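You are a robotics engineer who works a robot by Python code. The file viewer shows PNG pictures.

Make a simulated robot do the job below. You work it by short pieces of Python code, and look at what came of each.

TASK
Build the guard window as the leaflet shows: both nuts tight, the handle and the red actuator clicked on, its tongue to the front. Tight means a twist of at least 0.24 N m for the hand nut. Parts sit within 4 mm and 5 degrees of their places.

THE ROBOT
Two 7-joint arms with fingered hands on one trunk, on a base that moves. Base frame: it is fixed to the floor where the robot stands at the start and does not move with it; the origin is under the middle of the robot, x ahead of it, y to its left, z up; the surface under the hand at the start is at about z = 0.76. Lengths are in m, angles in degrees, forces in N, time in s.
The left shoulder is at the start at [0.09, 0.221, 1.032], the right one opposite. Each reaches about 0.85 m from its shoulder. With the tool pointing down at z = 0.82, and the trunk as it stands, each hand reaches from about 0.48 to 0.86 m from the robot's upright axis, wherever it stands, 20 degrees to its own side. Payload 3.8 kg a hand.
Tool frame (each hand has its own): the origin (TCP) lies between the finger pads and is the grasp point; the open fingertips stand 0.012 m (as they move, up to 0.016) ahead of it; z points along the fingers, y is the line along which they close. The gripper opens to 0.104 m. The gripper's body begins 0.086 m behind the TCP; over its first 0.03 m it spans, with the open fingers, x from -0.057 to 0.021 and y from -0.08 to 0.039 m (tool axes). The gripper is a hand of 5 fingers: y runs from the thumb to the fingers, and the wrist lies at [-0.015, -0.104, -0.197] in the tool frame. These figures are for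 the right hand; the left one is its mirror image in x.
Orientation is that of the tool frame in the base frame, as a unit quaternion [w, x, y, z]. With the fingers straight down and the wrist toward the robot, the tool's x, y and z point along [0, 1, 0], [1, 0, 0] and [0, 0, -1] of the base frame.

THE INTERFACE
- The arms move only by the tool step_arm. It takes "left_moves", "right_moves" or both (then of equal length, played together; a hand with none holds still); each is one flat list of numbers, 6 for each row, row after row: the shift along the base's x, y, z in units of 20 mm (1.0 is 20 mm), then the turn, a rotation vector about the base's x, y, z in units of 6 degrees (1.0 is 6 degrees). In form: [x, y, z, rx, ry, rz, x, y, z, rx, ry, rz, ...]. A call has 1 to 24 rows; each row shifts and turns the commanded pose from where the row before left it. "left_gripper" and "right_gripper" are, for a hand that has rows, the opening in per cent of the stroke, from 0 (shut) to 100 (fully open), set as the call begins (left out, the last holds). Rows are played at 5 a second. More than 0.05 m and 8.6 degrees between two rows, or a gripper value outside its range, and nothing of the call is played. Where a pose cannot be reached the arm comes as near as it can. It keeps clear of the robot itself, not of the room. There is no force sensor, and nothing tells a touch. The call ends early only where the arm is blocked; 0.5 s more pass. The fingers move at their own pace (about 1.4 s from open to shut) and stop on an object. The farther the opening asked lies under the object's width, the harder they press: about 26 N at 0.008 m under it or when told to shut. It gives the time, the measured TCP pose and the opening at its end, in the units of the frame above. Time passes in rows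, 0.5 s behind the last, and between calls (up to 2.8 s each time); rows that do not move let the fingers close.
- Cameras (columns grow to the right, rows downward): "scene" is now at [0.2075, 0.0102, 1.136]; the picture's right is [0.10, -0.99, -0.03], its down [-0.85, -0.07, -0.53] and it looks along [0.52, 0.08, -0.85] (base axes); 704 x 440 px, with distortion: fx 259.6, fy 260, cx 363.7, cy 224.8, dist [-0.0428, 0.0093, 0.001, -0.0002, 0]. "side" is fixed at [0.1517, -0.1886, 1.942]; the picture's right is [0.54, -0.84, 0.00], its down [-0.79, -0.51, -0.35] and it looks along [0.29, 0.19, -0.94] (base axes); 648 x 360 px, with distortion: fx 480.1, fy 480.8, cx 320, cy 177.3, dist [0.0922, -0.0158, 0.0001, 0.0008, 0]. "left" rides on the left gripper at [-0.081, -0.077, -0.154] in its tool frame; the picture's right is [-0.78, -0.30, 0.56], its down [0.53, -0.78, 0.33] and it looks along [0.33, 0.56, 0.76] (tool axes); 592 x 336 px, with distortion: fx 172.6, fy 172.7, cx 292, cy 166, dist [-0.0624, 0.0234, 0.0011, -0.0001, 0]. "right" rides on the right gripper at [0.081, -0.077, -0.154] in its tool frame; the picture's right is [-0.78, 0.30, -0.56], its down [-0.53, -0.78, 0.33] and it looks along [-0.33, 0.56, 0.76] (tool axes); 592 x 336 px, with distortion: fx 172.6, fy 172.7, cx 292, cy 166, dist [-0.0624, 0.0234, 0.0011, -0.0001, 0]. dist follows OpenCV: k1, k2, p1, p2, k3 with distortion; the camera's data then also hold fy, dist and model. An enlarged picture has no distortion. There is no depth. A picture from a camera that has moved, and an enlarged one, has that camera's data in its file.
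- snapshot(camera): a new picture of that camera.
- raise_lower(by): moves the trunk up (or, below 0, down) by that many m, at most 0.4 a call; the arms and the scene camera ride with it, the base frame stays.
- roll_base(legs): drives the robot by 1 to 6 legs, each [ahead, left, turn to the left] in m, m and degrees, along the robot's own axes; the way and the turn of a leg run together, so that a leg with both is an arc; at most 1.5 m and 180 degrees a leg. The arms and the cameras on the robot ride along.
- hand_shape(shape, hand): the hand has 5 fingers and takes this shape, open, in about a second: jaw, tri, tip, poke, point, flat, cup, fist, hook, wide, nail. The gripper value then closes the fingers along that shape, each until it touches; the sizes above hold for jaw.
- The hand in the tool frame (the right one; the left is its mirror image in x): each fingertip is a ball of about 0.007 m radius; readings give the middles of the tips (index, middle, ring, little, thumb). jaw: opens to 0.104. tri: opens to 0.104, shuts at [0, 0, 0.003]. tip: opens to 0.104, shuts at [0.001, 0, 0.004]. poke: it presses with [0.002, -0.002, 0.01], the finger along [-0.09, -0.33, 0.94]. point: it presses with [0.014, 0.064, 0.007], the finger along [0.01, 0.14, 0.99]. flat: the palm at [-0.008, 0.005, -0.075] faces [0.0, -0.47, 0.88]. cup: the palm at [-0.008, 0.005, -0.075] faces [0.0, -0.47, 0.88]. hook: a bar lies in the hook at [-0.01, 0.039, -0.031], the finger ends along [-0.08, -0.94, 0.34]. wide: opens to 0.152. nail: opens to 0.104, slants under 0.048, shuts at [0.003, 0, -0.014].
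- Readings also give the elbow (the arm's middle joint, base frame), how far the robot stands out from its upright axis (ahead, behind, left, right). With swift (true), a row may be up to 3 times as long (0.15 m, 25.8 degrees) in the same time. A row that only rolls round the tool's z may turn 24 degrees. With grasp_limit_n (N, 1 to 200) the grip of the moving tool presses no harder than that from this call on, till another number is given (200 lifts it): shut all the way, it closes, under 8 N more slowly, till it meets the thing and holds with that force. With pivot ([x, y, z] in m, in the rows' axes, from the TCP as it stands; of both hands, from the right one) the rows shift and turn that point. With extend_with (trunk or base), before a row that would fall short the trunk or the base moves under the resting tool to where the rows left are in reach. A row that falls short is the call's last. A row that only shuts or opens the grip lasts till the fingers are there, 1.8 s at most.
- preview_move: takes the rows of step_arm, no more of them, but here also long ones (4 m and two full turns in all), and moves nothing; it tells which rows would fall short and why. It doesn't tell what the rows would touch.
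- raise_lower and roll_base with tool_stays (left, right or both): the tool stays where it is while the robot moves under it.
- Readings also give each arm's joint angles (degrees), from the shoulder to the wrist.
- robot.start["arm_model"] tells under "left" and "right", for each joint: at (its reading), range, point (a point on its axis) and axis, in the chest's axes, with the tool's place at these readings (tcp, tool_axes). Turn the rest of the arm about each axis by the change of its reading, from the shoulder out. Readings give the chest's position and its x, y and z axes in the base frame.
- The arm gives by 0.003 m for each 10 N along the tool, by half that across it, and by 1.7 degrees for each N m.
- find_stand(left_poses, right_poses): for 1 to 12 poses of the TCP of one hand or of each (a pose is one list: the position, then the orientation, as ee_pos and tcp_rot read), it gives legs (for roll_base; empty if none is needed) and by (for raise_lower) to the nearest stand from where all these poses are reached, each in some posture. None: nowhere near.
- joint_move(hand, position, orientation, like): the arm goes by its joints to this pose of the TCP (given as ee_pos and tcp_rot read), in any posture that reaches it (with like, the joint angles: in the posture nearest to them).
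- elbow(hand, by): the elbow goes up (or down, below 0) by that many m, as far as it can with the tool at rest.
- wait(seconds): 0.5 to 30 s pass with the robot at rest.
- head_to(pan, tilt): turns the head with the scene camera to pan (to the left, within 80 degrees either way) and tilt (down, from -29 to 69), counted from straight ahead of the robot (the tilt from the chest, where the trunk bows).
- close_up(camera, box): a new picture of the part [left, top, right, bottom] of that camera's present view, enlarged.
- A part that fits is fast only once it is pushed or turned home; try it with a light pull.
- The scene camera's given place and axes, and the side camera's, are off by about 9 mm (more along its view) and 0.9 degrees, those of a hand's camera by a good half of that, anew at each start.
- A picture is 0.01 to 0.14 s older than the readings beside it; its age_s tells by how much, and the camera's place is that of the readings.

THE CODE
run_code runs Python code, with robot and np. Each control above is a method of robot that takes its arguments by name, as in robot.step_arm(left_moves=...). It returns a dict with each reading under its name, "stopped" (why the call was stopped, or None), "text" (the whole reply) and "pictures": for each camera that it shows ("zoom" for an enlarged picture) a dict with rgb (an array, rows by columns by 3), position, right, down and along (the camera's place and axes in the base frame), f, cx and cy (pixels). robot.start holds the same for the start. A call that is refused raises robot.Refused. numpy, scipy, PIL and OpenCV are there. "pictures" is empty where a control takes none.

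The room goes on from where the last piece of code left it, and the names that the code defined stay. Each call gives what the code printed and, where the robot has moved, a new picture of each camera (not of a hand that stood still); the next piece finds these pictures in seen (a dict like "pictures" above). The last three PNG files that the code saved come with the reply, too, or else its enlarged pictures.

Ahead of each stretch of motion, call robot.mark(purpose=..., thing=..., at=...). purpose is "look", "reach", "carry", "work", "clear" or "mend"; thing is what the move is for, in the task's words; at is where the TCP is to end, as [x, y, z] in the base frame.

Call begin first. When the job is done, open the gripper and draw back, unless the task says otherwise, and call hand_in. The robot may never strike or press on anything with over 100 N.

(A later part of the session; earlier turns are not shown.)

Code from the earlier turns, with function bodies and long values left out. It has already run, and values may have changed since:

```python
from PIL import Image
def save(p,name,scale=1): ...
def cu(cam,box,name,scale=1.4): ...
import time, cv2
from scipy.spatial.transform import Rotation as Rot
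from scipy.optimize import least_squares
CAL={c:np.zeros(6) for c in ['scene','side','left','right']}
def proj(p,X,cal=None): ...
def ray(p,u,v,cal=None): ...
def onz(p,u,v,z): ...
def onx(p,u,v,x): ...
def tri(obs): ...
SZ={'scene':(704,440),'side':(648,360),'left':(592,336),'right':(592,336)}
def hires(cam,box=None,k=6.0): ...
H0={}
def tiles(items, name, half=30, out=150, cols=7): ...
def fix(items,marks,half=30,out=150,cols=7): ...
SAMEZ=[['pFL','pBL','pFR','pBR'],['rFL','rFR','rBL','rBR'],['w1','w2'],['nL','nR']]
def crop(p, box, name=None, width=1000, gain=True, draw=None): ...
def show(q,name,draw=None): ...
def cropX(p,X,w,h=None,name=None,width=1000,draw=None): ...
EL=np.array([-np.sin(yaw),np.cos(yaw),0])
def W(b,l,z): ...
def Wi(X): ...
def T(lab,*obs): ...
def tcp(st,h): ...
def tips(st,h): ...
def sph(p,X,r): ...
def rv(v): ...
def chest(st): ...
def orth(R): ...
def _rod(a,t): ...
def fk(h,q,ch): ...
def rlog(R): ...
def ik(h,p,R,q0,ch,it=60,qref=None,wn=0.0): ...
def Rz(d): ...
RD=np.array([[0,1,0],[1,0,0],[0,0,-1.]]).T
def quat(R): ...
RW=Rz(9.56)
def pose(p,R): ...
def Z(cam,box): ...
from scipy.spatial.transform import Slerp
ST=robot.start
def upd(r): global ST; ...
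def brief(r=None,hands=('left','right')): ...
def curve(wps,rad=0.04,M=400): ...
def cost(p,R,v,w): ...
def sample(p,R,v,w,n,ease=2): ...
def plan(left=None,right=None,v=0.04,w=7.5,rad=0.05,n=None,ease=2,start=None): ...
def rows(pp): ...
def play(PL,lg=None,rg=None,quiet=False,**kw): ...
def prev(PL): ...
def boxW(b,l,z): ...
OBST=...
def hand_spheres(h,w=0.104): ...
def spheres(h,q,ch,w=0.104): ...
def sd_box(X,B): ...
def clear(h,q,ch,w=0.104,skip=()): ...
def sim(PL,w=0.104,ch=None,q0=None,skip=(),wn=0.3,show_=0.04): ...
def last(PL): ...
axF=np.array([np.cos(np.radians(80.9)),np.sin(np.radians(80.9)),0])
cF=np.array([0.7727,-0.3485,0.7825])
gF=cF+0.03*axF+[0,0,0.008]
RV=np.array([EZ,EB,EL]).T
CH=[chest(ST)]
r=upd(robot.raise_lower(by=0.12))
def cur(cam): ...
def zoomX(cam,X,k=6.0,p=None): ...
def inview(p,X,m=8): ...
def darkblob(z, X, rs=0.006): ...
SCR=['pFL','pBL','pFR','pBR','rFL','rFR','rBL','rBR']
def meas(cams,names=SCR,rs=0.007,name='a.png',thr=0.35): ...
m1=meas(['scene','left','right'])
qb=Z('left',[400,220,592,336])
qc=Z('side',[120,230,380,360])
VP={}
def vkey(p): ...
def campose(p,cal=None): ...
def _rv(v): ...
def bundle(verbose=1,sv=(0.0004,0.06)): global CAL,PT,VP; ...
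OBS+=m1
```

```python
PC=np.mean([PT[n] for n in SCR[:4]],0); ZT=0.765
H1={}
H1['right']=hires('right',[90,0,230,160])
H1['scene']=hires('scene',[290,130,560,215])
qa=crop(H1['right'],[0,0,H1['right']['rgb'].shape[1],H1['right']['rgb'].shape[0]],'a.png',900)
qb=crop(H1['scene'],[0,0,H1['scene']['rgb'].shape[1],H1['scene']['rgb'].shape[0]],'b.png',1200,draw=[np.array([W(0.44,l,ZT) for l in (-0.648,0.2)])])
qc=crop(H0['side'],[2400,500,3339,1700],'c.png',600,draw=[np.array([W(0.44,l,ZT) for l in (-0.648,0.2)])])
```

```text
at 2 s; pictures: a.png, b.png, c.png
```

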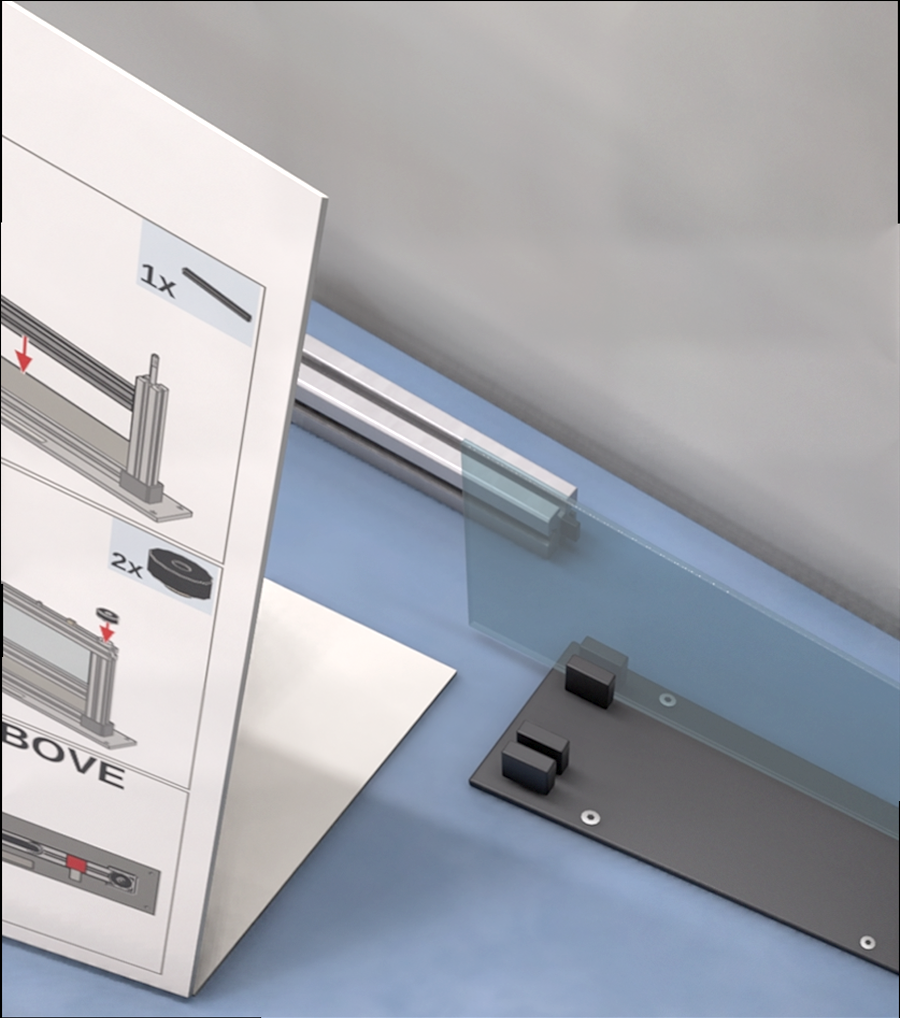

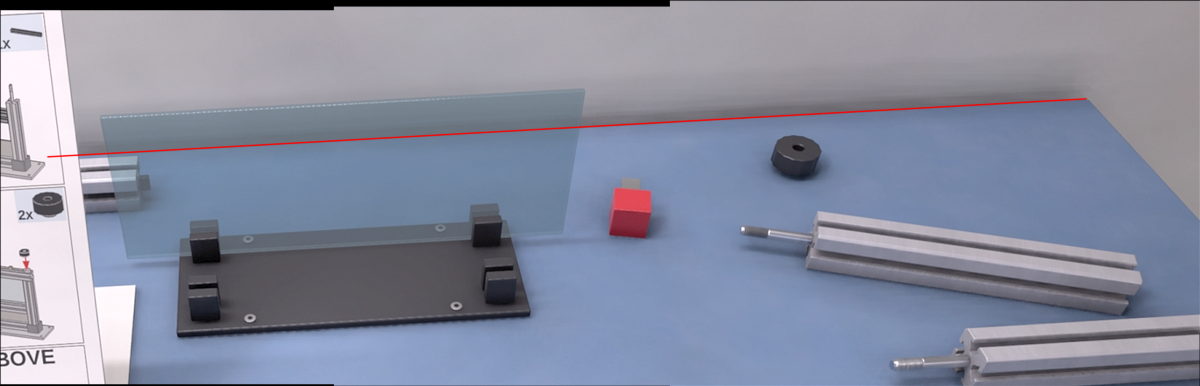

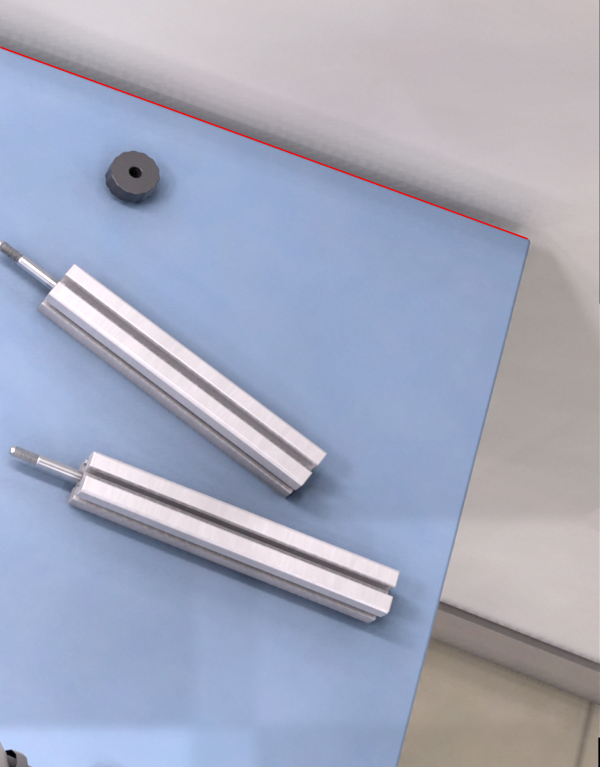

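```python
print(Wi(onz(qc,440,640,0.0)),Wi(onz(qc,598,703,0.0)))
def trunk(by,x,y,hd):
    pit=np.radians(max(16.4-by/0.12*9.5,0)); R=Rz(hd)@rv([0,pit,0])
    return np.array([x,y,0])+Rz(hd)@np.array([-0.0318,-0.0035,0.769+by])+R@[0,0,0.287],R
print(trunk(0,0.003,0.003,0)[0],trunk(0.12,0.003,0.003,0)[0])
OBST['wall']=boxW((0.455,0.6),(-1,1),(0,2))
OB2=dict(OBST); OB2['postL']=boxW((-0.015,0.015),(0.15,0.18),(0.775,1.025)); OB2['postR']=boxW((-0.015,0.015),(-0.18,-0.15),(0.775,1.025)); OB2.pop('dark'); OB2.pop('postN')
def evalg(h,bb,bl,hd,by,gl_,roll,tilt,yw,q0):
    X=W(bb,bl,0); ch=trunk(by,X[0],X[1],9.56+hd)
    R=RW@Rz(yw)@rv([0,np.radians(tilt),0])@rv([np.radians(roll),0,0])@RD
    p=W(0.376,gl_,0.782)-0.007*R[:,2]
    best=(-1,)
    for q in q0:
        q,e,ea=ik(h,p,R,q,ch,it=40)
        if e>0.001 or ea>0.5: continue
        S,lab=spheres(h,q,ch,0.05); res={}
        for n,B in OB2.items():
            d=sd_box(S[:,:3],B)-S[:,3]
            if n=='table': d=d+0.03*(np.array(lab)=='hand')
            i=d.argmin(); res[n]=(round(float(d[i]),3),lab[i])
        m=min(v[0] for v in res.values())
        if m>best[0]: best=(m,q.round(0),{k:v for k,v in res.items() if v[0]<m+0.015})
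    return best
Q0=[[90,50,-70,60,60,-60,40],[110,90,-100,50,90,-60,20],[80,20,-20,50,10,-60,0],[120,30,-120,50,110,-60,40]]
rng=np.random.default_rng(0); t0=time.time(); RES=[]
while time.time()-t0<100:
    h=rng.choice(['left','right']); a=[rng.uniform(-0.38,-0.31),rng.uniform(-0.5,0.5),rng.uniform(-25,35),rng.uniform(-0.05,0.33),rng.choice([0.27,0.24,0.21]),rng.uniform(0,45),rng.uniform(0,30),rng.uniform(0,10)]
    b=evalg(h,*a,Q0[:2])
    if b[0]>-0.005: RES.append((h,a,b))
for g in (0.27,0.24,0.21):
    for h in ('left','right'):
        L=sorted([r for r in RES if r[0]==h and r[1][4]==g],key=lambda r:-r[2][0])[:4]
        for r in L: print(r[0],np.round(r[1],2),r[2])
```

```text
[ 0.452 -0.962  0.   ] [ 0.4517 -1.1284  0.    ]
[ 0.0522 -0.0005  1.0443] [ 0.0057 -0.0005  1.1739]
right [-0.33  0.29 32.91 -0.04  0.27 36.58 10.1   6.67] (0.018, array([ 74.,  91., -61., 101.,  97., -42.,  48.]), {'table': (0.019, 'hand'), 'wall': (0.018, 'hand'), 'pane': (0.018, 'hand'), 'postR': (0.03, 'elbow')})
right [-0.33  0.21 20.43  0.04  0.27 33.66 15.39  0.47] (0.017, array([ 75.,  45., -67.,  75.,  72., -51.,  61.]), {'table': (0.017, 'hand'), 'wall': (0.022, 'hand'), 'pane': (0.03, 'hand')})
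right [-0.34  0.12 26.59 -0.    0.27 18.22  6.75  3.57] (0.016, array([ 88.,  41., -70.,  80.,  55., -66.,  69.]), {'table': (0.029, 'hand'), 'wall': (0.021, 'hand'), 'leaflet': (0.016, 'fore')})
right [-0.35  0.32 32.51  0.04  0.27 42.84 14.03  0.5 ] (0.006, array([ 60.,  80., -63.,  83., 106., -32.,  40.]), {'table': (0.014, 'hand'), 'pane': (0.006, 'hand')})
right [-0.33  0.26 18.96 -0.05  0.24 22.67  5.66  1.39] (0.02, array([ 89.,  60., -64.,  96.,  66., -64.,  62.]), {'table': (0.027, 'hand'), 'wall': (0.025, 'hand'), 'leaflet': (0.02, 'fore'), 'pane': (0.023, 'hand'), 'postR': (0.021, 'elbow')})
right [-0.32  0.22  9.69 -0.01  0.24 25.15 10.33  5.53] (0.018, array([ 87.,  35., -68.,  76.,  69., -61.,  52.]), {'table': (0.024, 'hand'), 'wall': (0.018, 'hand'), 'pane': (0.027, 'hand'), 'postR': (0.028, 'elbow')})
right [-0.36  0.25 23.07 -0.01  0.24 17.99 10.63  6.38] (0.016, array([ 86.,  56., -66.,  81.,  71., -64.,  48.]), {'table': (0.027, 'hand'), 'wall': (0.016, 'hand'), 'leaflet': (0.017, 'fore')})
right [-0.34  0.16 13.9   0.04  0.24 20.97 10.1   9.79] (0.013, array([ 84.,  22., -71.,  54.,  68., -56.,  42.]), {'table': (0.026, 'hand'), 'wall': (0.013, 'hand'), 'leaflet': (0.023, 'fore')})
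left [-0.34 -0.37  1.01 -0.03  0.21 43.5   4.59  8.78] (-0.0, array([100.,  44., -84.,  45.,  39., -59.,   7.]), {'pane': (-0.0, 'cam')})
right [-0.33  0.08 32.42  0.1   0.21 17.6  10.91  5.04] (0.017, array([ 73.,  42., -74.,  65.,  60., -52.,  62.]), {'table': (0.027, 'hand'), 'wall': (0.017, 'hand'), 'pane': (0.024, 'hand'), 'postR': (0.022, 'upper')})
right [-0.35  0.32 31.77  0.01  0.21 32.78 16.54  6.65] (0.016, array([ 69.,  83., -62.,  79., 107., -51.,  28.]), {'table': (0.017, 'hand'), 'wall': (0.016, 'hand'), 'pane': (0.027, 'hand')})
right [-0.31  0.35 24.    0.13  0.21 33.09 14.67  1.14] (0.015, array([ 55.,  63., -67.,  66., 102., -37.,  25.]), {'table': (0.018, 'hand'), 'wall': (0.022, 'hand'), 'pane': (0.015, 'hand')})
right [-0.32  0.19 25.76  0.11  0.21 30.88 22.48  4.48] (0.013, array([ 66.,  44., -67.,  56.,  87., -51.,  39.]), {'table': (0.015, 'hand'), 'wall': (0.013, 'hand')})
at 2 s; pictures: none, as the robot has not moved
```

```python
r=upd(robot.roll_base(legs=[[0.115,0.0,0.0]])); brief()
m2=meas(['scene','left','right'])
```

```text
t 6.8 stopped stopped in leg 1: the robot was blocked (the scanner: something stands in the base's way); the commanded pose is now the measured one base [0.0848, 0.0024, 0.1] chest [0.091, 0.0006, 1.1722] pitch 6.8
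left [0.5714, 0.2639, 1.1335] [0.0, 0.707, 0.707, 0.0] w 0.1036 q [64.7, 50.0, -19.9, 116.6, 58.0, -110.6, 35.1] elb [0.3114, 0.4387, 1.0896]
right [0.5741, -0.1011, 1.1781] [-0.001, 0.707, 0.707, -0.001] w 0.1038 q [90.8, 31.3, -46.3, 108.8, 58.8, -115.2, 56.1] elb [0.3911, -0.3538, 1.165]
0 scene pFL 1.34 [-0.5  1.4] | 1 scene pBL 1.32 [-0.   1.4] | 2 scene pFR 1.2 [-0.1  1.7] | 3 scene pBR 1.17 [-0.1  1.4] | 4 scene rFL 1.02 [-0.2  1.2] | 5 scene rFR 1.0 [-0.3  1. ] | 6 left pFL 1.15 [-3.8  1.3] | 7 left pBL 1.13 [-2.7  1.9] | 8 left pBR 1.1 [-10.3   4.9] | 9 left rFL 1.04 [-3.   2.7] | 10 left rFR 1.06 [-4.   3.2] | 11 left rBL 0.39 [-2.6  2.5] | 12 right pFR 1.03 [3.2 2.3] | 13 right pBR 1.03 [3.2 2.2] | 14 right rFL 1.12 [3.8 1.9] | 15 right rFR 1.06 [3.5 1.8] | 16 right rBL 0.47 [3.5 1.8] | 17 right rBR 0.4 [3.5 1.1] |
at 7 s; pictures: scene, right, left, side, a.png
```

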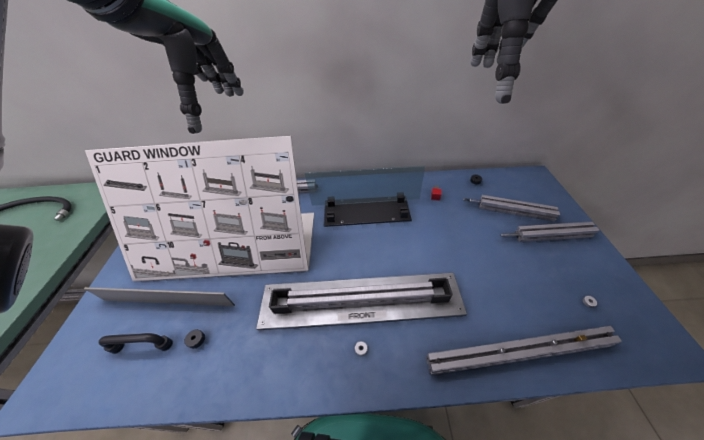

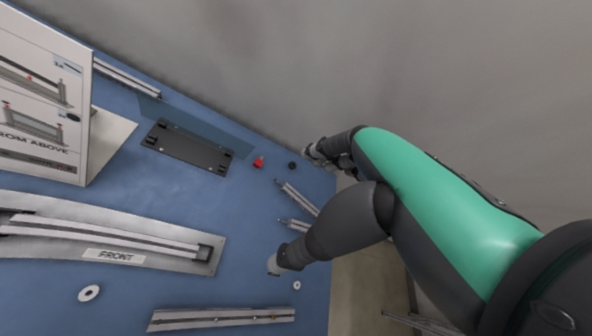

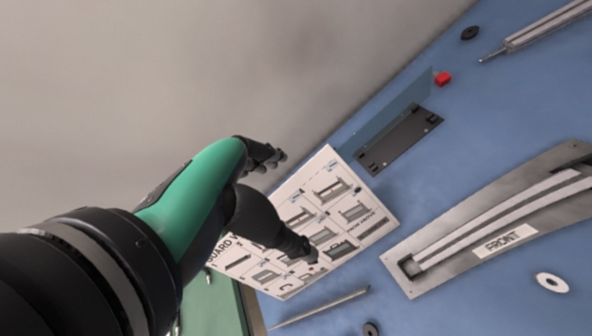

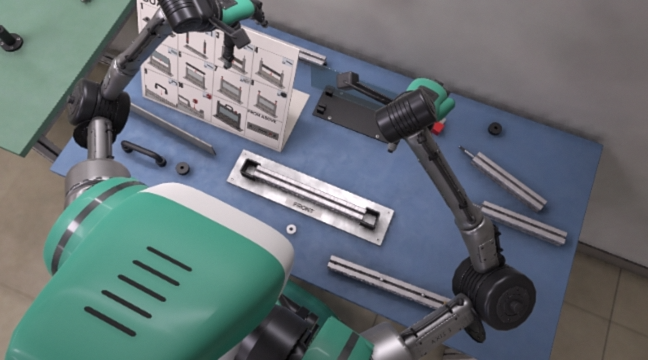

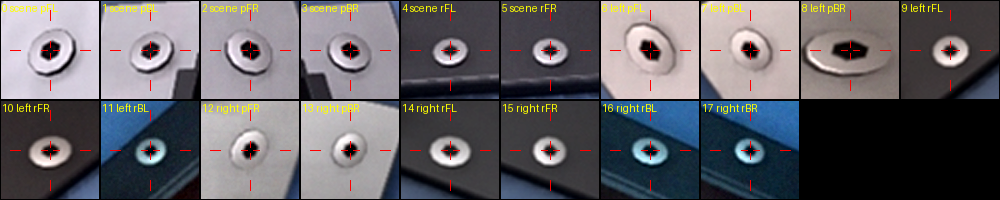

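```python
print(r['text'])
qa=Z('side',[220,250,420,360]); qa=crop(qa,[0,0,qa['rgb'].shape[1],qa['rgb'].shape[0]],'a.png',900)
qb=Z('scene',[140,380,560,440]); qb=crop(qb,[0,0,qb['rgb'].shape[1],qb['rgb'].shape[0]],'b.png',1100)
OBS+=m2; bundle(1)
```

```text
time: 6.8
left_ee_pos: [0.5714, 0.2639, 1.1335]
left_tcp_rot: [0.0, 0.707, 0.707, 0.0]
left_gripper_width: 0.1036
left_shape: jaw
left_fingertips: [[-0.0068, 0.0576, 0.0032], [0.0106, 0.0587, 0.0038], [0.029, 0.0601, 0.0008], [0.0431, 0.0572, -0.0196], [0.0006, -0.0593, 0.0019]]
left_joint angles: [64.7, 50.0, -19.9, 116.6, 58.0, -110.6, 35.1]
left_elbow: [0.3114, 0.4387, 1.0896]
right_ee_pos: [0.5741, -0.1011, 1.1781]
right_tcp_rot: [-0.001, 0.707, 0.707, -0.001]
right_gripper_width: 0.1038
right_shape: jaw
right_fingertips: [[0.0059, 0.0578, 0.0036], [-0.011, 0.0589, 0.0035], [-0.0278, 0.0596, -0.0001], [-0.0431, 0.0572, -0.0195], [-0.0002, -0.0586, 0.0019]]
right_joint angles: [90.8, 31.3, -46.3, 108.8, 58.8, -115.2, 56.1]
right_elbow: [0.3911, -0.3538, 1.165]
trunk travel left (down, up): [-0.245, 0.211]
robot x, y, heading: [0.0848, 0.0024, 0.1]
stands out: [0.562, 0.36, 0.518, 0.43]
chest position: [0.091, 0.0006, 1.1722]
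chest axes: [[0.993, 0.0, -0.1185], [0.0, 1.0, 0.0], [0.1185, 0.0, 0.993]]
head pan, tilt: [6.2, 41.9]
stopped in leg 1: the robot was blocked (the scanner: something stands in the base's way); the commanded pose is now the measured one
chi2 47.3 dof 120 maxres 0.8
scene [ 0.1  2.9 -4.2] [ 0.34 -0.49  0.51]
side [-1.6 -2.7 -3.7] [ 0.44 -0.04 -0.06]
left [-0.5 -1.5 -9.2] [-0.14  0.08  0.18]
right [-2.1  0.5 13.2] [ 0.08 -0.34  0.11]
pBR [ 0.5424 -0.1393  0.7746] [2.2 1.9 2.6]
pFL [0.4002 0.2483 0.7746] [2.1 1.8 2.6]
rFL [0.6896 0.1318 0.7727] [2.3 1.9 2.7]
plate [0.4713 0.0545 0.7746] 0.40574935177943205 9.539365790880836
at 7 s; pictures: a.png, b.png
```

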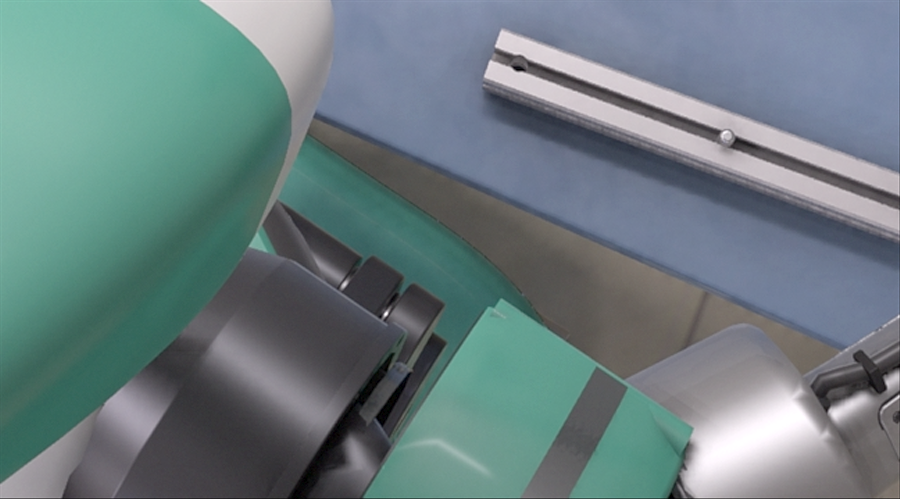

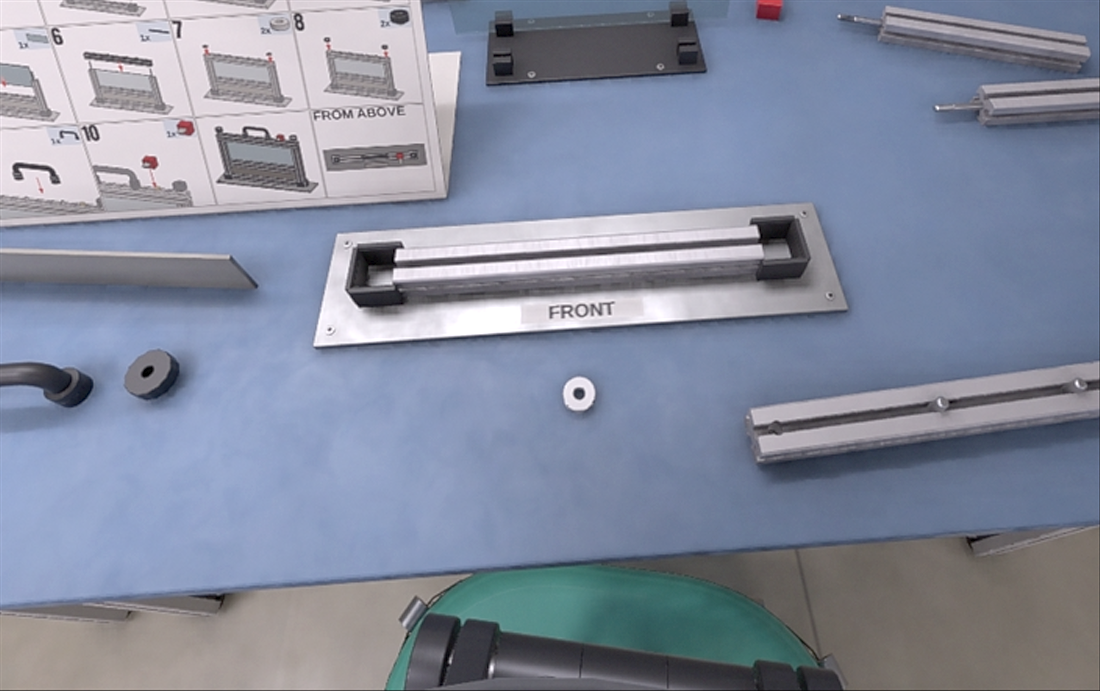

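```python
PC=np.mean([PT[n] for n in SCR[:4]],0)
T('knee outer R',(qa,444,305),(qb,838,672)); T('knee inner R',(qa,375,257),(qb,757,661))
# profile model + edge fitting
def prof_lines(c,R,L):
    # R columns: along, side, up ; returns outline edges of a 30x30 bar with slots
    out=[]
    for y,z in [(.015,.015),(-.015,.015),(.015,-.015),(-.015,-.015)]: out.append(np.array([c+R@[s*L/2,y,z] for s in(-1,1)]))
    for s in (-1,1): out.append(np.array([c+R@[s*L/2,y,z] for y,z in [(.015,.015),(-.015,.015),(-.015,-.015),(.015,-.015),(.015,.015)]]))
    return out
zs=zoomX('scene',cF+0.02*axF,4.5); zr=zoomX('right',cF+0.02*axF,4); 
qa=cropX(zs,cF+0.025*axF,0.30,0.12,'a.png',1100); qb=cropX(zr,cF+0.06*axF,0.3,0.2,'b.png',900); qc=cropX(H0['side'],cF+0.02*axF,0.28,0.22,'c.png',900)
```

```text
knee outer R [ 0.2352 -0.1286  0.757 ] W [-263.1866 -141.4222  757.0331] [0.39, 0.39]
knee inner R [ 0.2361 -0.0831  0.7429] W [-254.7624  -96.6489  742.9243] [0.36, 0.36]
at 7 s; pictures: a.png, b.png, c.png
```

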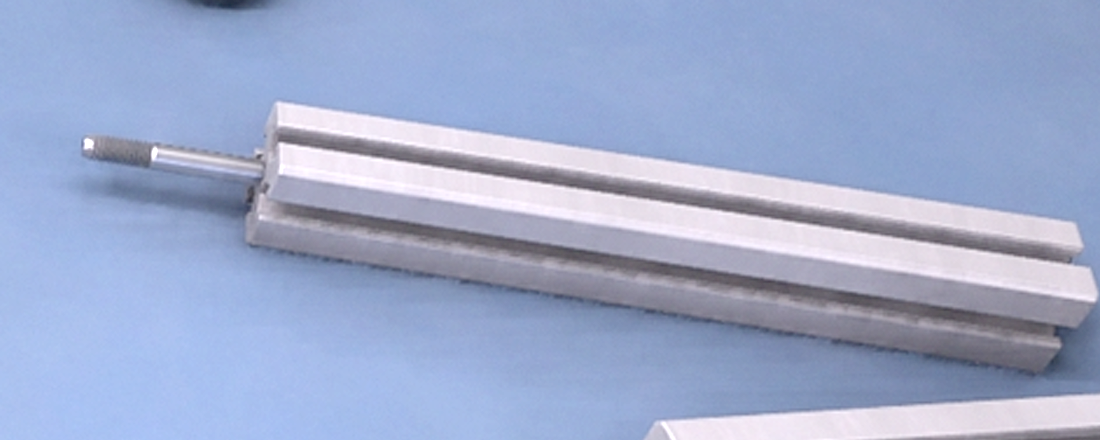

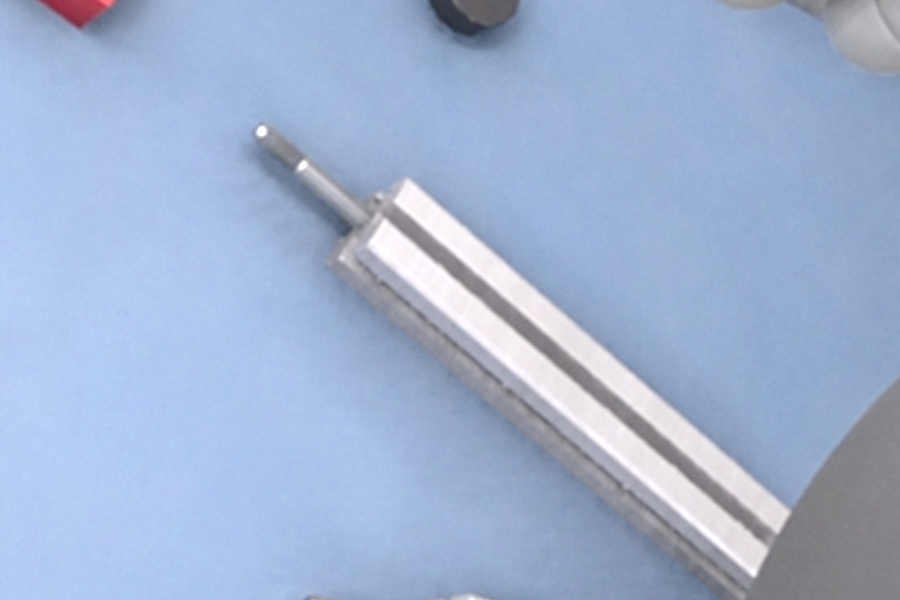

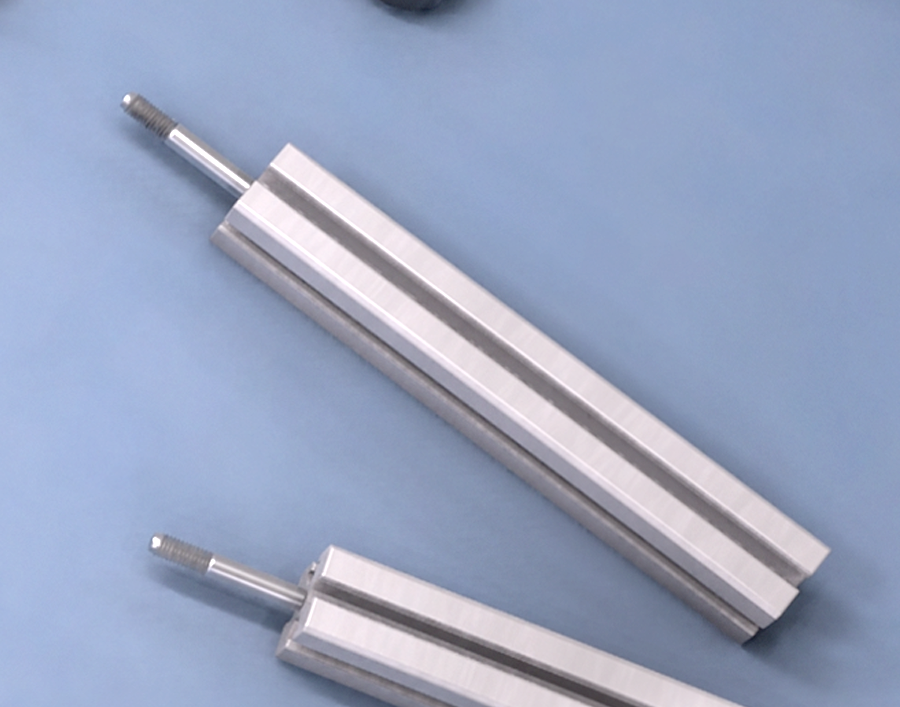

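```python
def fitpose(obs,c0,R0,prior=None,verbose=True):
    # obs: (model point, pic, u, v)
    def f(x):
        R=_rv(x[3:])@R0; r=[]
        for m,p,u,v in obs:
            X=c0+x[:3]+R@np.array(m); t,d=ray(p,u,v); r+=list(np.cross(X-t,d)/0.0005)
        if prior is not None: r+=list(x/np.array(prior))
        return np.array(r)
    s=least_squares(f,np.zeros(6),x_scale=1e-3); x=s.x
    if verbose: print('d mm',x[:3]*1000,'deg',np.degrees(x[3:]),'res mm',(np.linalg.norm(s.fun[:3*len(obs)].reshape(-1,3),axis=1)*0.5).round(1))
    return c0+x[:3],_rv(x[3:])@R0
tip=(0.15,0,0); tbL=(0.1,-0.0143,0.0147); tbR=(-0.1,-0.0143,0.0147); sfL=(0.1,0.004,0.015); sfR=(-0.1,0.004,0.015); fbL=(0.1,0.0147,-0.0143); fbR=(-0.1,0.0147,-0.0143)
ob=[(tip,qa,84,148),(tbL,qa,276,102),(tbR,qa,1076,223),(fbL,qa,249,245),(fbR,qa,1044,374),(sfL,qa,279,144),(sfR,qa,1089,267),(tip,qb,260,128),(tbL,qb,407,179),(sfL,qb,385,218),(fbL,qb,330,265),(tip,qc,124,98),(tbL,qc,290,143),(tbR,qc,831,550),(sfL,qc,256,181),(sfR,qc,799,590),(fbL,qc,210,238),(fbR,qc,747,642)]
cF,RpF=fitpose(ob,cF,Rz(80.9),prior=[1,1,1,0.002,0.002,1]); yF=np.degrees(np.arctan2(RpF[1,0],RpF[0,0])); print(cF,yF)
axF=RpF[:,0]*[1,1,0]; RF=Rz(yF-90)@RD; gF=cF+0.03*axF+[0,0,0.0075]
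for k in OBST:
    if k=='table': OBST[k]=boxW((-0.2,0.44),(-0.65,0.65),(0.73,ZT))
P1=plan(left=[(np.array([0.46,0.42,1.08]),Rz(3)@RD),(np.array([0.4216,0.484,0.94]),Rz(3.76)@RD)],right=[(gF+[0,0,0.17],RF),(gF+[0,0,0.07],RF)],rad=0.1)
q1=sim(P1); prev(P1)
P2=plan(right=[(gF,RF)],start=last(P1)); q2=sim(P2,0.055,None,q1)
gl=W(0,0.1645-0.008,0.7735+0.13)
P3=plan(right=[(gF+[0,0,0.07],RF),(W(0.08,-0.15,0.98),Slerp([0,1],Rot.from_matrix([RF,RV]))(0.6).as_matrix()),(gl+[0,0,0.075]-0.06*EL,RV),(gl+[0,0,0.05],RV),(gl,RV)],start=last(P2)); q3=sim(P3,0.03,None,q2)
gr=W(0,-0.1645-0.008,0.7735+0.13)
P4=plan(right=[(gr+[0,0,0.05],RV),(gr,RV)],start=last(P3)); q4=sim(P4,0.03,None,q3)
```

```text
d mm [ 4.5912 -2.917  -3.6203] deg [-0.014  -0.0046  0.0372] res mm [1.5 0.8 0.9 0.5 1.  0.7 0.4 1.9 1.1 0.4 1.4 0.5 0.5 1.  0.8 0.9 1.3 1.8]
[ 0.7773 -0.3514  0.7789] 80.9372292956242
left n 14 ikerr 0.0 qend [ 75. 125. -83. 127.  87. -38.  10.] margin [ 92.  22.  64.  14.  70.  12. 131.] {}
right n 14 ikerr 0.0 qend [ 77.  41. -76.  60.  57. -52.  35.] margin [ 60.  61.  64.  36.  90.   9. 110.] {}
14 rows; every row is in reach
left fingertips at the last pose, as now bent (base frame): [[0.48, 0.482, 0.938], [0.48, 0.499, 0.937], [0.479, 0.516, 0.941], [0.475, 0.531, 0.96], [0.363, 0.48, 0.939]]
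right fingertips at the last pose, as now bent (base frame): [[0.839, -0.326, 0.853], [0.837, -0.343, 0.852], [0.835, -0.359, 0.856], [0.83, -0.374, 0.875], [0.723, -0.313, 0.854]]
right n 4 ikerr 0.0 qend [ 69.  36. -71.  51.  52. -45.  32.] margin [ 93.  59.  72.  49. 108.  63. 138.] {'table': (np.float64(0.007), 'hand', 4)}
right n 22 ikerr 0.0 qend [ 20.  18. -60. 104.  36.  -4.  74.] margin [84. 40. 77. 18. 88. 59. 89.] {'table': (np.float64(0.007), 'hand', 0)}
right n 12 ikerr 0.0 qend [ 52.  71. -88. 106.  29.  39. 117.] margin [ 86.  41.  58.  26. 114.  76.  53.] {'toprail': (np.float64(0.034), 'wrist', 12)}
at 7 s; pictures: scene, side
```

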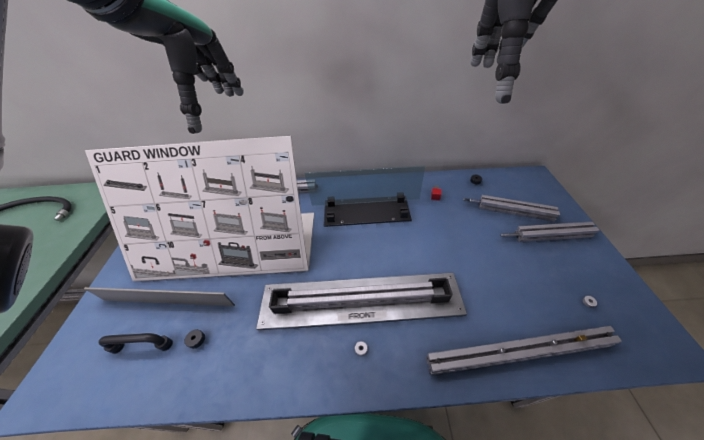

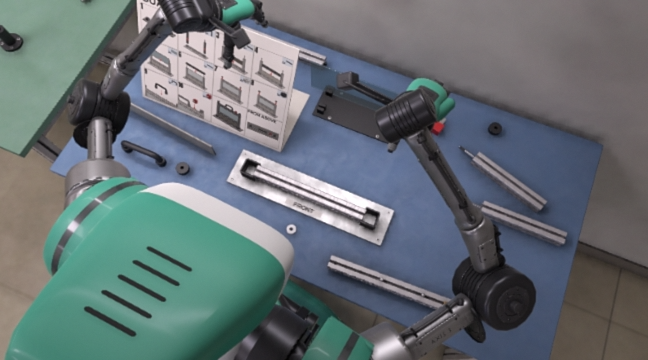

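```python
robot.mark(purpose='reach',thing='far post',at=[float(x) for x in gF])
r=play(P1,lg=50,rg=58)
print(r['right_fingertips'],r['left_fingertips'])
m3=meas(['left','right'])
```

```text
t 10.0 stopped None base [0.0848, 0.0024, 0.1] chest [0.091, 0.0001, 1.174] pitch 6.8
left [0.4208, 0.4845, 0.9413] [0.0, 0.685, 0.728, 0.001] w 0.0517 q [-15.3, 33.7, 53.8, 127.3, 57.2, -91.8, -8.7] elb [0.0628, 0.4042, 0.9532]
right [0.7785, -0.322, 0.8559] [-0.001, 0.761, 0.649, 0.0] w 0.0599 q [69.4, 39.9, -61.2, 61.6, 48.8, -56.1, 31.4] elb [0.3547, -0.3883, 1.0706]
left err mm [-0.8  0.5  1.3] deg [ 0.0837 -0.0784 -0.2739]
right err mm [-3.5167 -0.2085 -0.4797] deg [ 0.0872  0.0744 -0.0205]
[[0.0065, 0.0365, 0.0038], [-0.0106, 0.0378, 0.0039], [-0.0278, 0.0378, 0.0], [-0.0429, 0.0406, -0.0121], [0.0, -0.0379, 0.0034]] [[-0.0069, 0.0335, 0.004], [0.0108, 0.0337, 0.0037], [0.028, 0.033, 0.0008], [0.0421, 0.0358, -0.0122], [0.0007, -0.0345, 0.0027]]
0 left pFL 1.21 [ 3.6 -1.2] | 1 left pBL 1.27 [ 2.2 -1.8] |
at 10 s; pictures: scene, right, left, side, a.png
```

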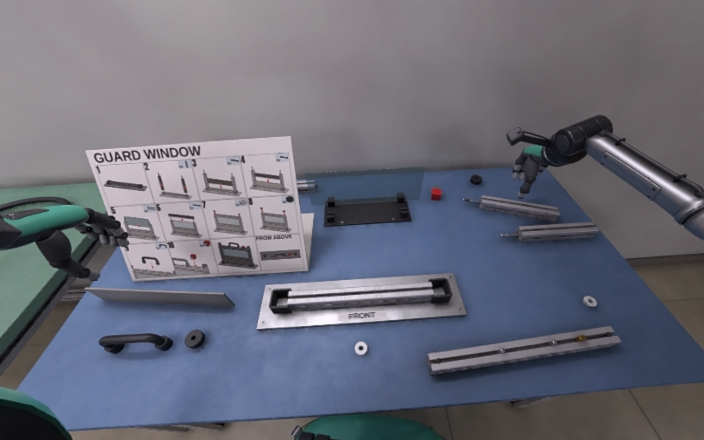

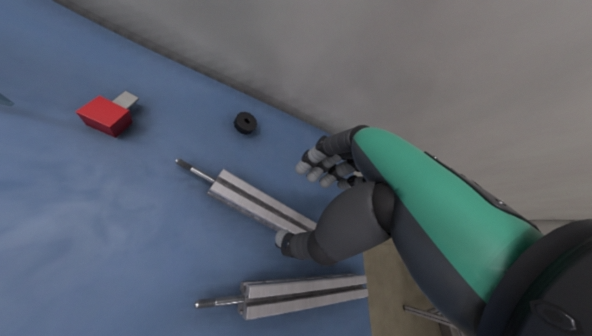

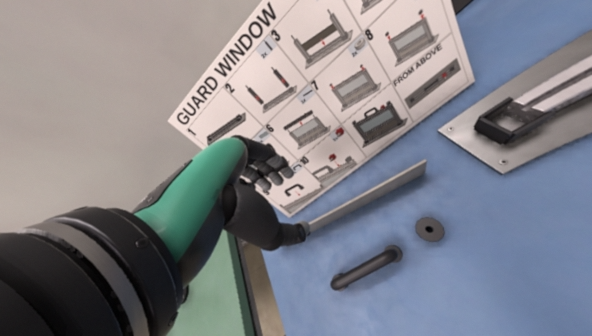

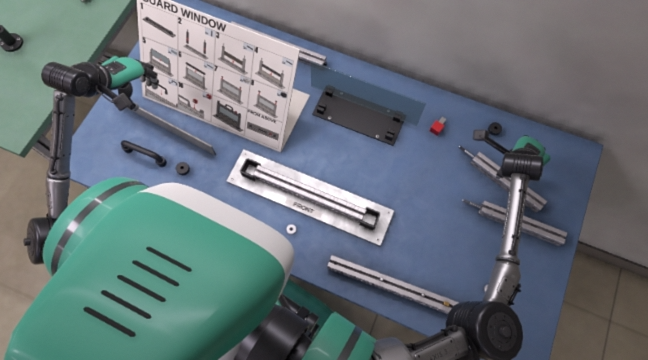

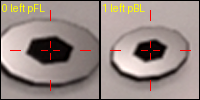

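```python
OBS+=m3
pr=cur('right'); pl=cur('left'); ps=cur('scene')
zn=zoomX('right',PT['nR'],p=pr); zl=zoomX('left',PT['nL'],p=pl); zsn=zoomX('scene',PT['nR'],p=ps); zsl=zoomX('scene',PT['nL'],p=ps)
it=[['nR',zn,*proj(zn,PT['nR'])],['nL',zl,*proj(zl,PT['nL'])],['nR',zsn,*proj(zsn,PT['nR'])],['nL',zsl,*proj(zsl,PT['nL'])]]
tiles(it,'a.png',half=40,out=240)
HR=hires('right',[60,80,380,330])
qb=crop(HR,[0,0,HR['rgb'].shape[1],HR['rgb'].shape[0]],'b.png',1200,draw=prof_lines(cF,RpF,0.2)+[cF+0.15*axF])
```

```text
at 10 s; pictures: a.png, b.png
```

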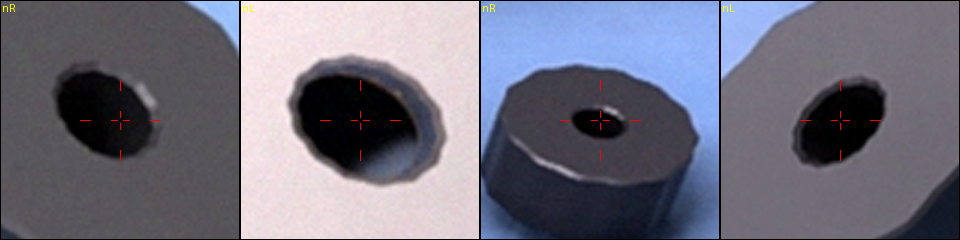

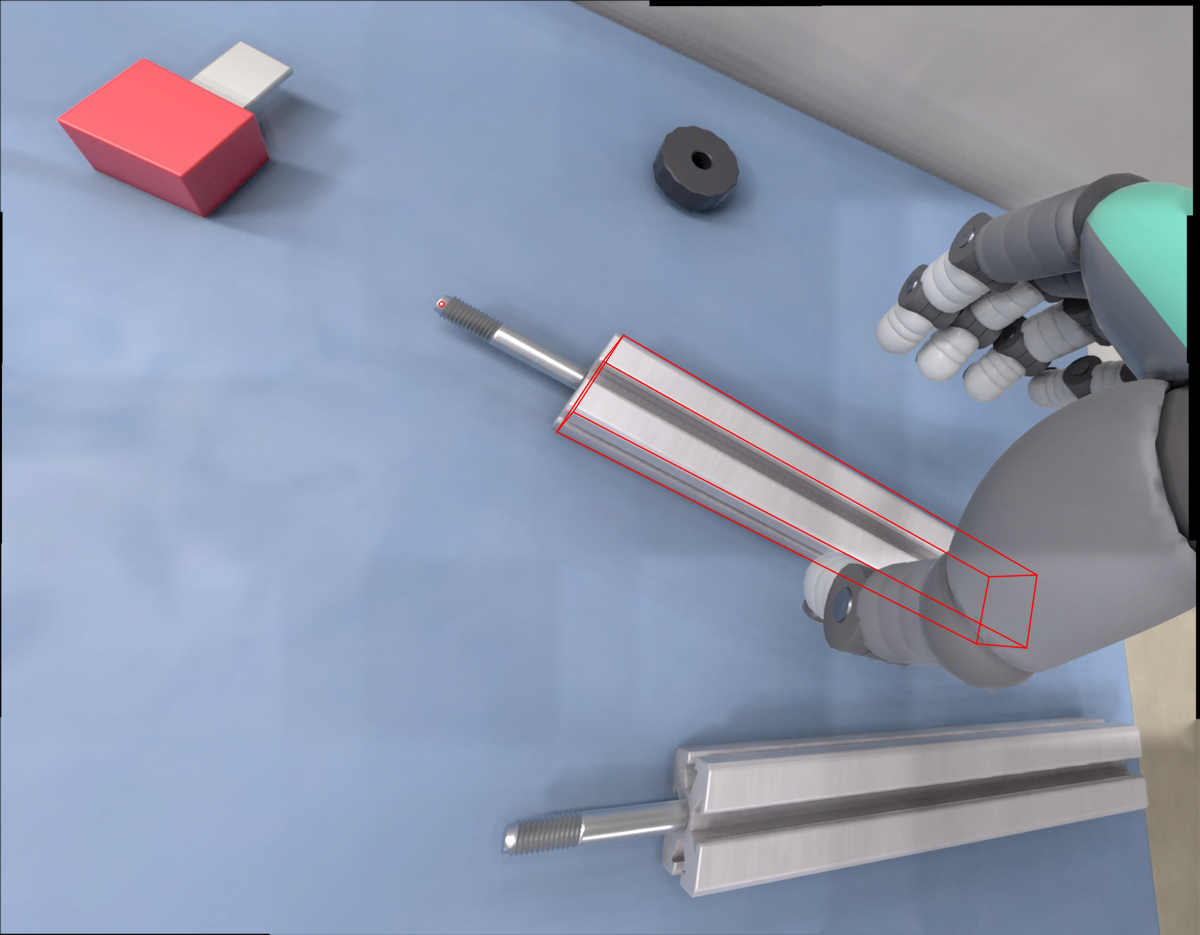

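```python
OBS+=fix(it,{0:(107,109),1:(368,120),2:(600,121),3:(839,121)},half=40,out=240); bundle(1); PC=np.mean([PT[n] for n in SCR[:4]],0)
ob2=ob+[(tip,qb,439,302),(tbL,qb,618,335),(sfL,qb,590,385),(fbL,qb,554,429)]
cF,RpF=fitpose(ob2,cF,RpF,prior=[1,1,1,0.002,0.002,1]); print(cF,PT['w2'])
ZT=PT['w2'][2]-0.008
gF=cF+0.03*axF; gF[2]=ZT+0.015+0.0038; print(gF)
r=play(plan(right=[(gF,RF)],v=0.02))
```

```text
chi2 49.3 dof 132 maxres 0.8
scene [ 0.2  2.7 -3.9] [ 0.35 -0.56  0.44]
side [-0.9 -2.5 -2.4] [ 0.47 -0.09 -0.16]
left [-0.5 -1.3 -9.2] [-0.2   0.04  0.12]
right [-2.2  0.5 13.4] [ 0.16 -0.4   0.06]
pBR [ 0.5426 -0.1385  0.7751] [2.  1.7 2.4]
pFL [0.3999 0.2484 0.7752] [2.  1.7 2.4]
rFL [0.6892 0.1326 0.7733] [2.2 1.7 2.5]
plate [0.4712 0.055  0.7752] 0.4052129693159026 9.635125767430353
d mm [0.3408 1.3535 0.2732] deg [ 0.0368 -0.0273  0.1612] res mm [1.5 0.8 0.7 0.6 0.8 0.7 0.6 1.9 1.2 0.4 1.3 0.4 0.6 1.3 0.9 1.2 1.5 1.6 0.7 0.1 1.6 0.1]
[ 0.7776 -0.3501  0.7792] [ 0.5107 -0.4322  0.773 ]
[ 0.7824 -0.3204  0.7838]
t 11.8 stopped None base [0.0847, 0.0024, 0.1] chest [0.0893, 0.0003, 1.1732] pitch 6.7
right [0.7843, -0.3204, 0.7877] [0.003, 0.761, 0.649, 0.005] w 0.0594 q [66.5, 34.4, -64.2, 50.9, 47.9, -46.0, 30.6] elb [0.3559, -0.3646, 1.0519]
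right err mm [1.9425 0.038  3.8662] deg [ 0.1103 -0.6589 -0.0205]
at 12 s; pictures: scene, right, side
```

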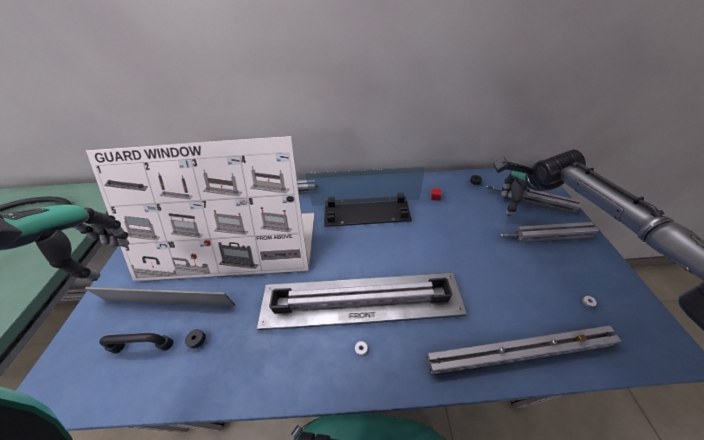

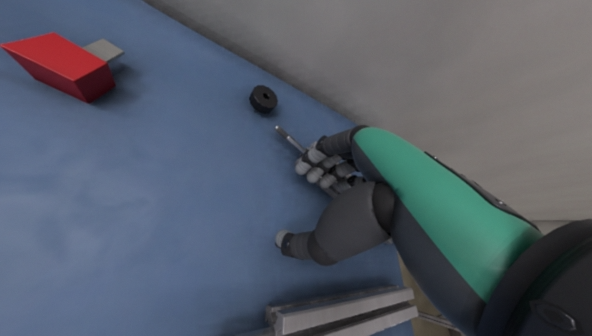

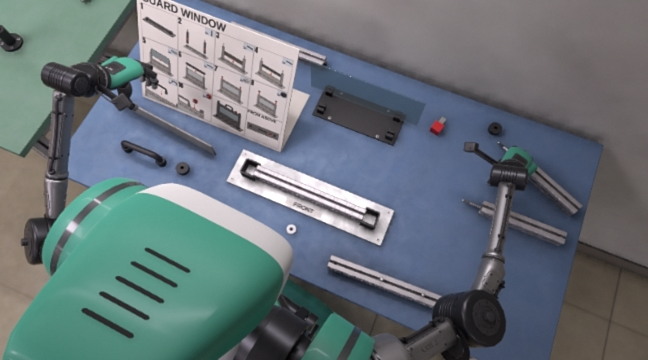

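```python
print(r['text'])
qa=Z('scene',[450,140,610,240]); qa=crop(qa,[0,0,qa['rgb'].shape[1],qa['rgb'].shape[0]],'a.png',1000,draw=prof_lines(cF,RpF,0.2))
qb=Z('side',[440,105,600,230]); qb=crop(qb,[0,0,qb['rgb'].shape[1],qb['rgb'].shape[0]],'b.png',1000,draw=prof_lines(cF,RpF,0.2))
qc=Z('right',[230,80,400,270]); qc=crop(qc,[0,0,qc['rgb'].shape[1],qc['rgb'].shape[0]],'c.png',1000,draw=prof_lines(cF,RpF,0.2))
```

```text
time: 11.8
left_ee_pos: [0.42, 0.4837, 0.9415]
left_tcp_rot: [0.0, 0.685, 0.728, 0.001]
left_gripper_width: 0.0517
left_shape: jaw
left_fingertips: [[-0.0069, 0.0335, 0.004], [0.0108, 0.0337, 0.0037], [0.028, 0.033, 0.0008], [0.0421, 0.0358, -0.0122], [0.0007, -0.0345, 0.0027]]
left_joint angles: [-16.0, 34.1, 53.8, 127.4, 57.6, -91.2, -8.3]
left_elbow: [0.0588, 0.4039, 0.9528]
right_ee_pos: [0.7843, -0.3204, 0.7877]
right_tcp_rot: [0.003, 0.761, 0.649, 0.005]
right_gripper_width: 0.0594
right_shape: jaw
right_fingertips: [[0.0065, 0.0365, 0.0038], [-0.0107, 0.036, 0.0027], [-0.0278, 0.0378, 0.0], [-0.0429, 0.0406, -0.0121], [0.0, -0.0379, 0.0034]]
right_joint angles: [66.5, 34.4, -64.2, 50.9, 47.9, -46.0, 30.6]
right_elbow: [0.3559, -0.3646, 1.0519]
right joints allow a turn about the tool's z of: [50.0, -30.0]
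trunk travel left (down, up): [-0.245, 0.211]
robot x, y, heading: [0.0847, 0.0024, 0.1]
stands out: [0.765, 0.36, 0.548, 0.433]
chest position: [0.0893, 0.0003, 1.1732]
chest axes: [[0.9932, -0.0001, -0.1168], [0.0, 1.0, -0.0004], [0.1168, 0.0004, 0.9932]]
head pan, tilt: [6.2, 41.9]
at 12 s; pictures: a.png, b.png, c.png
```

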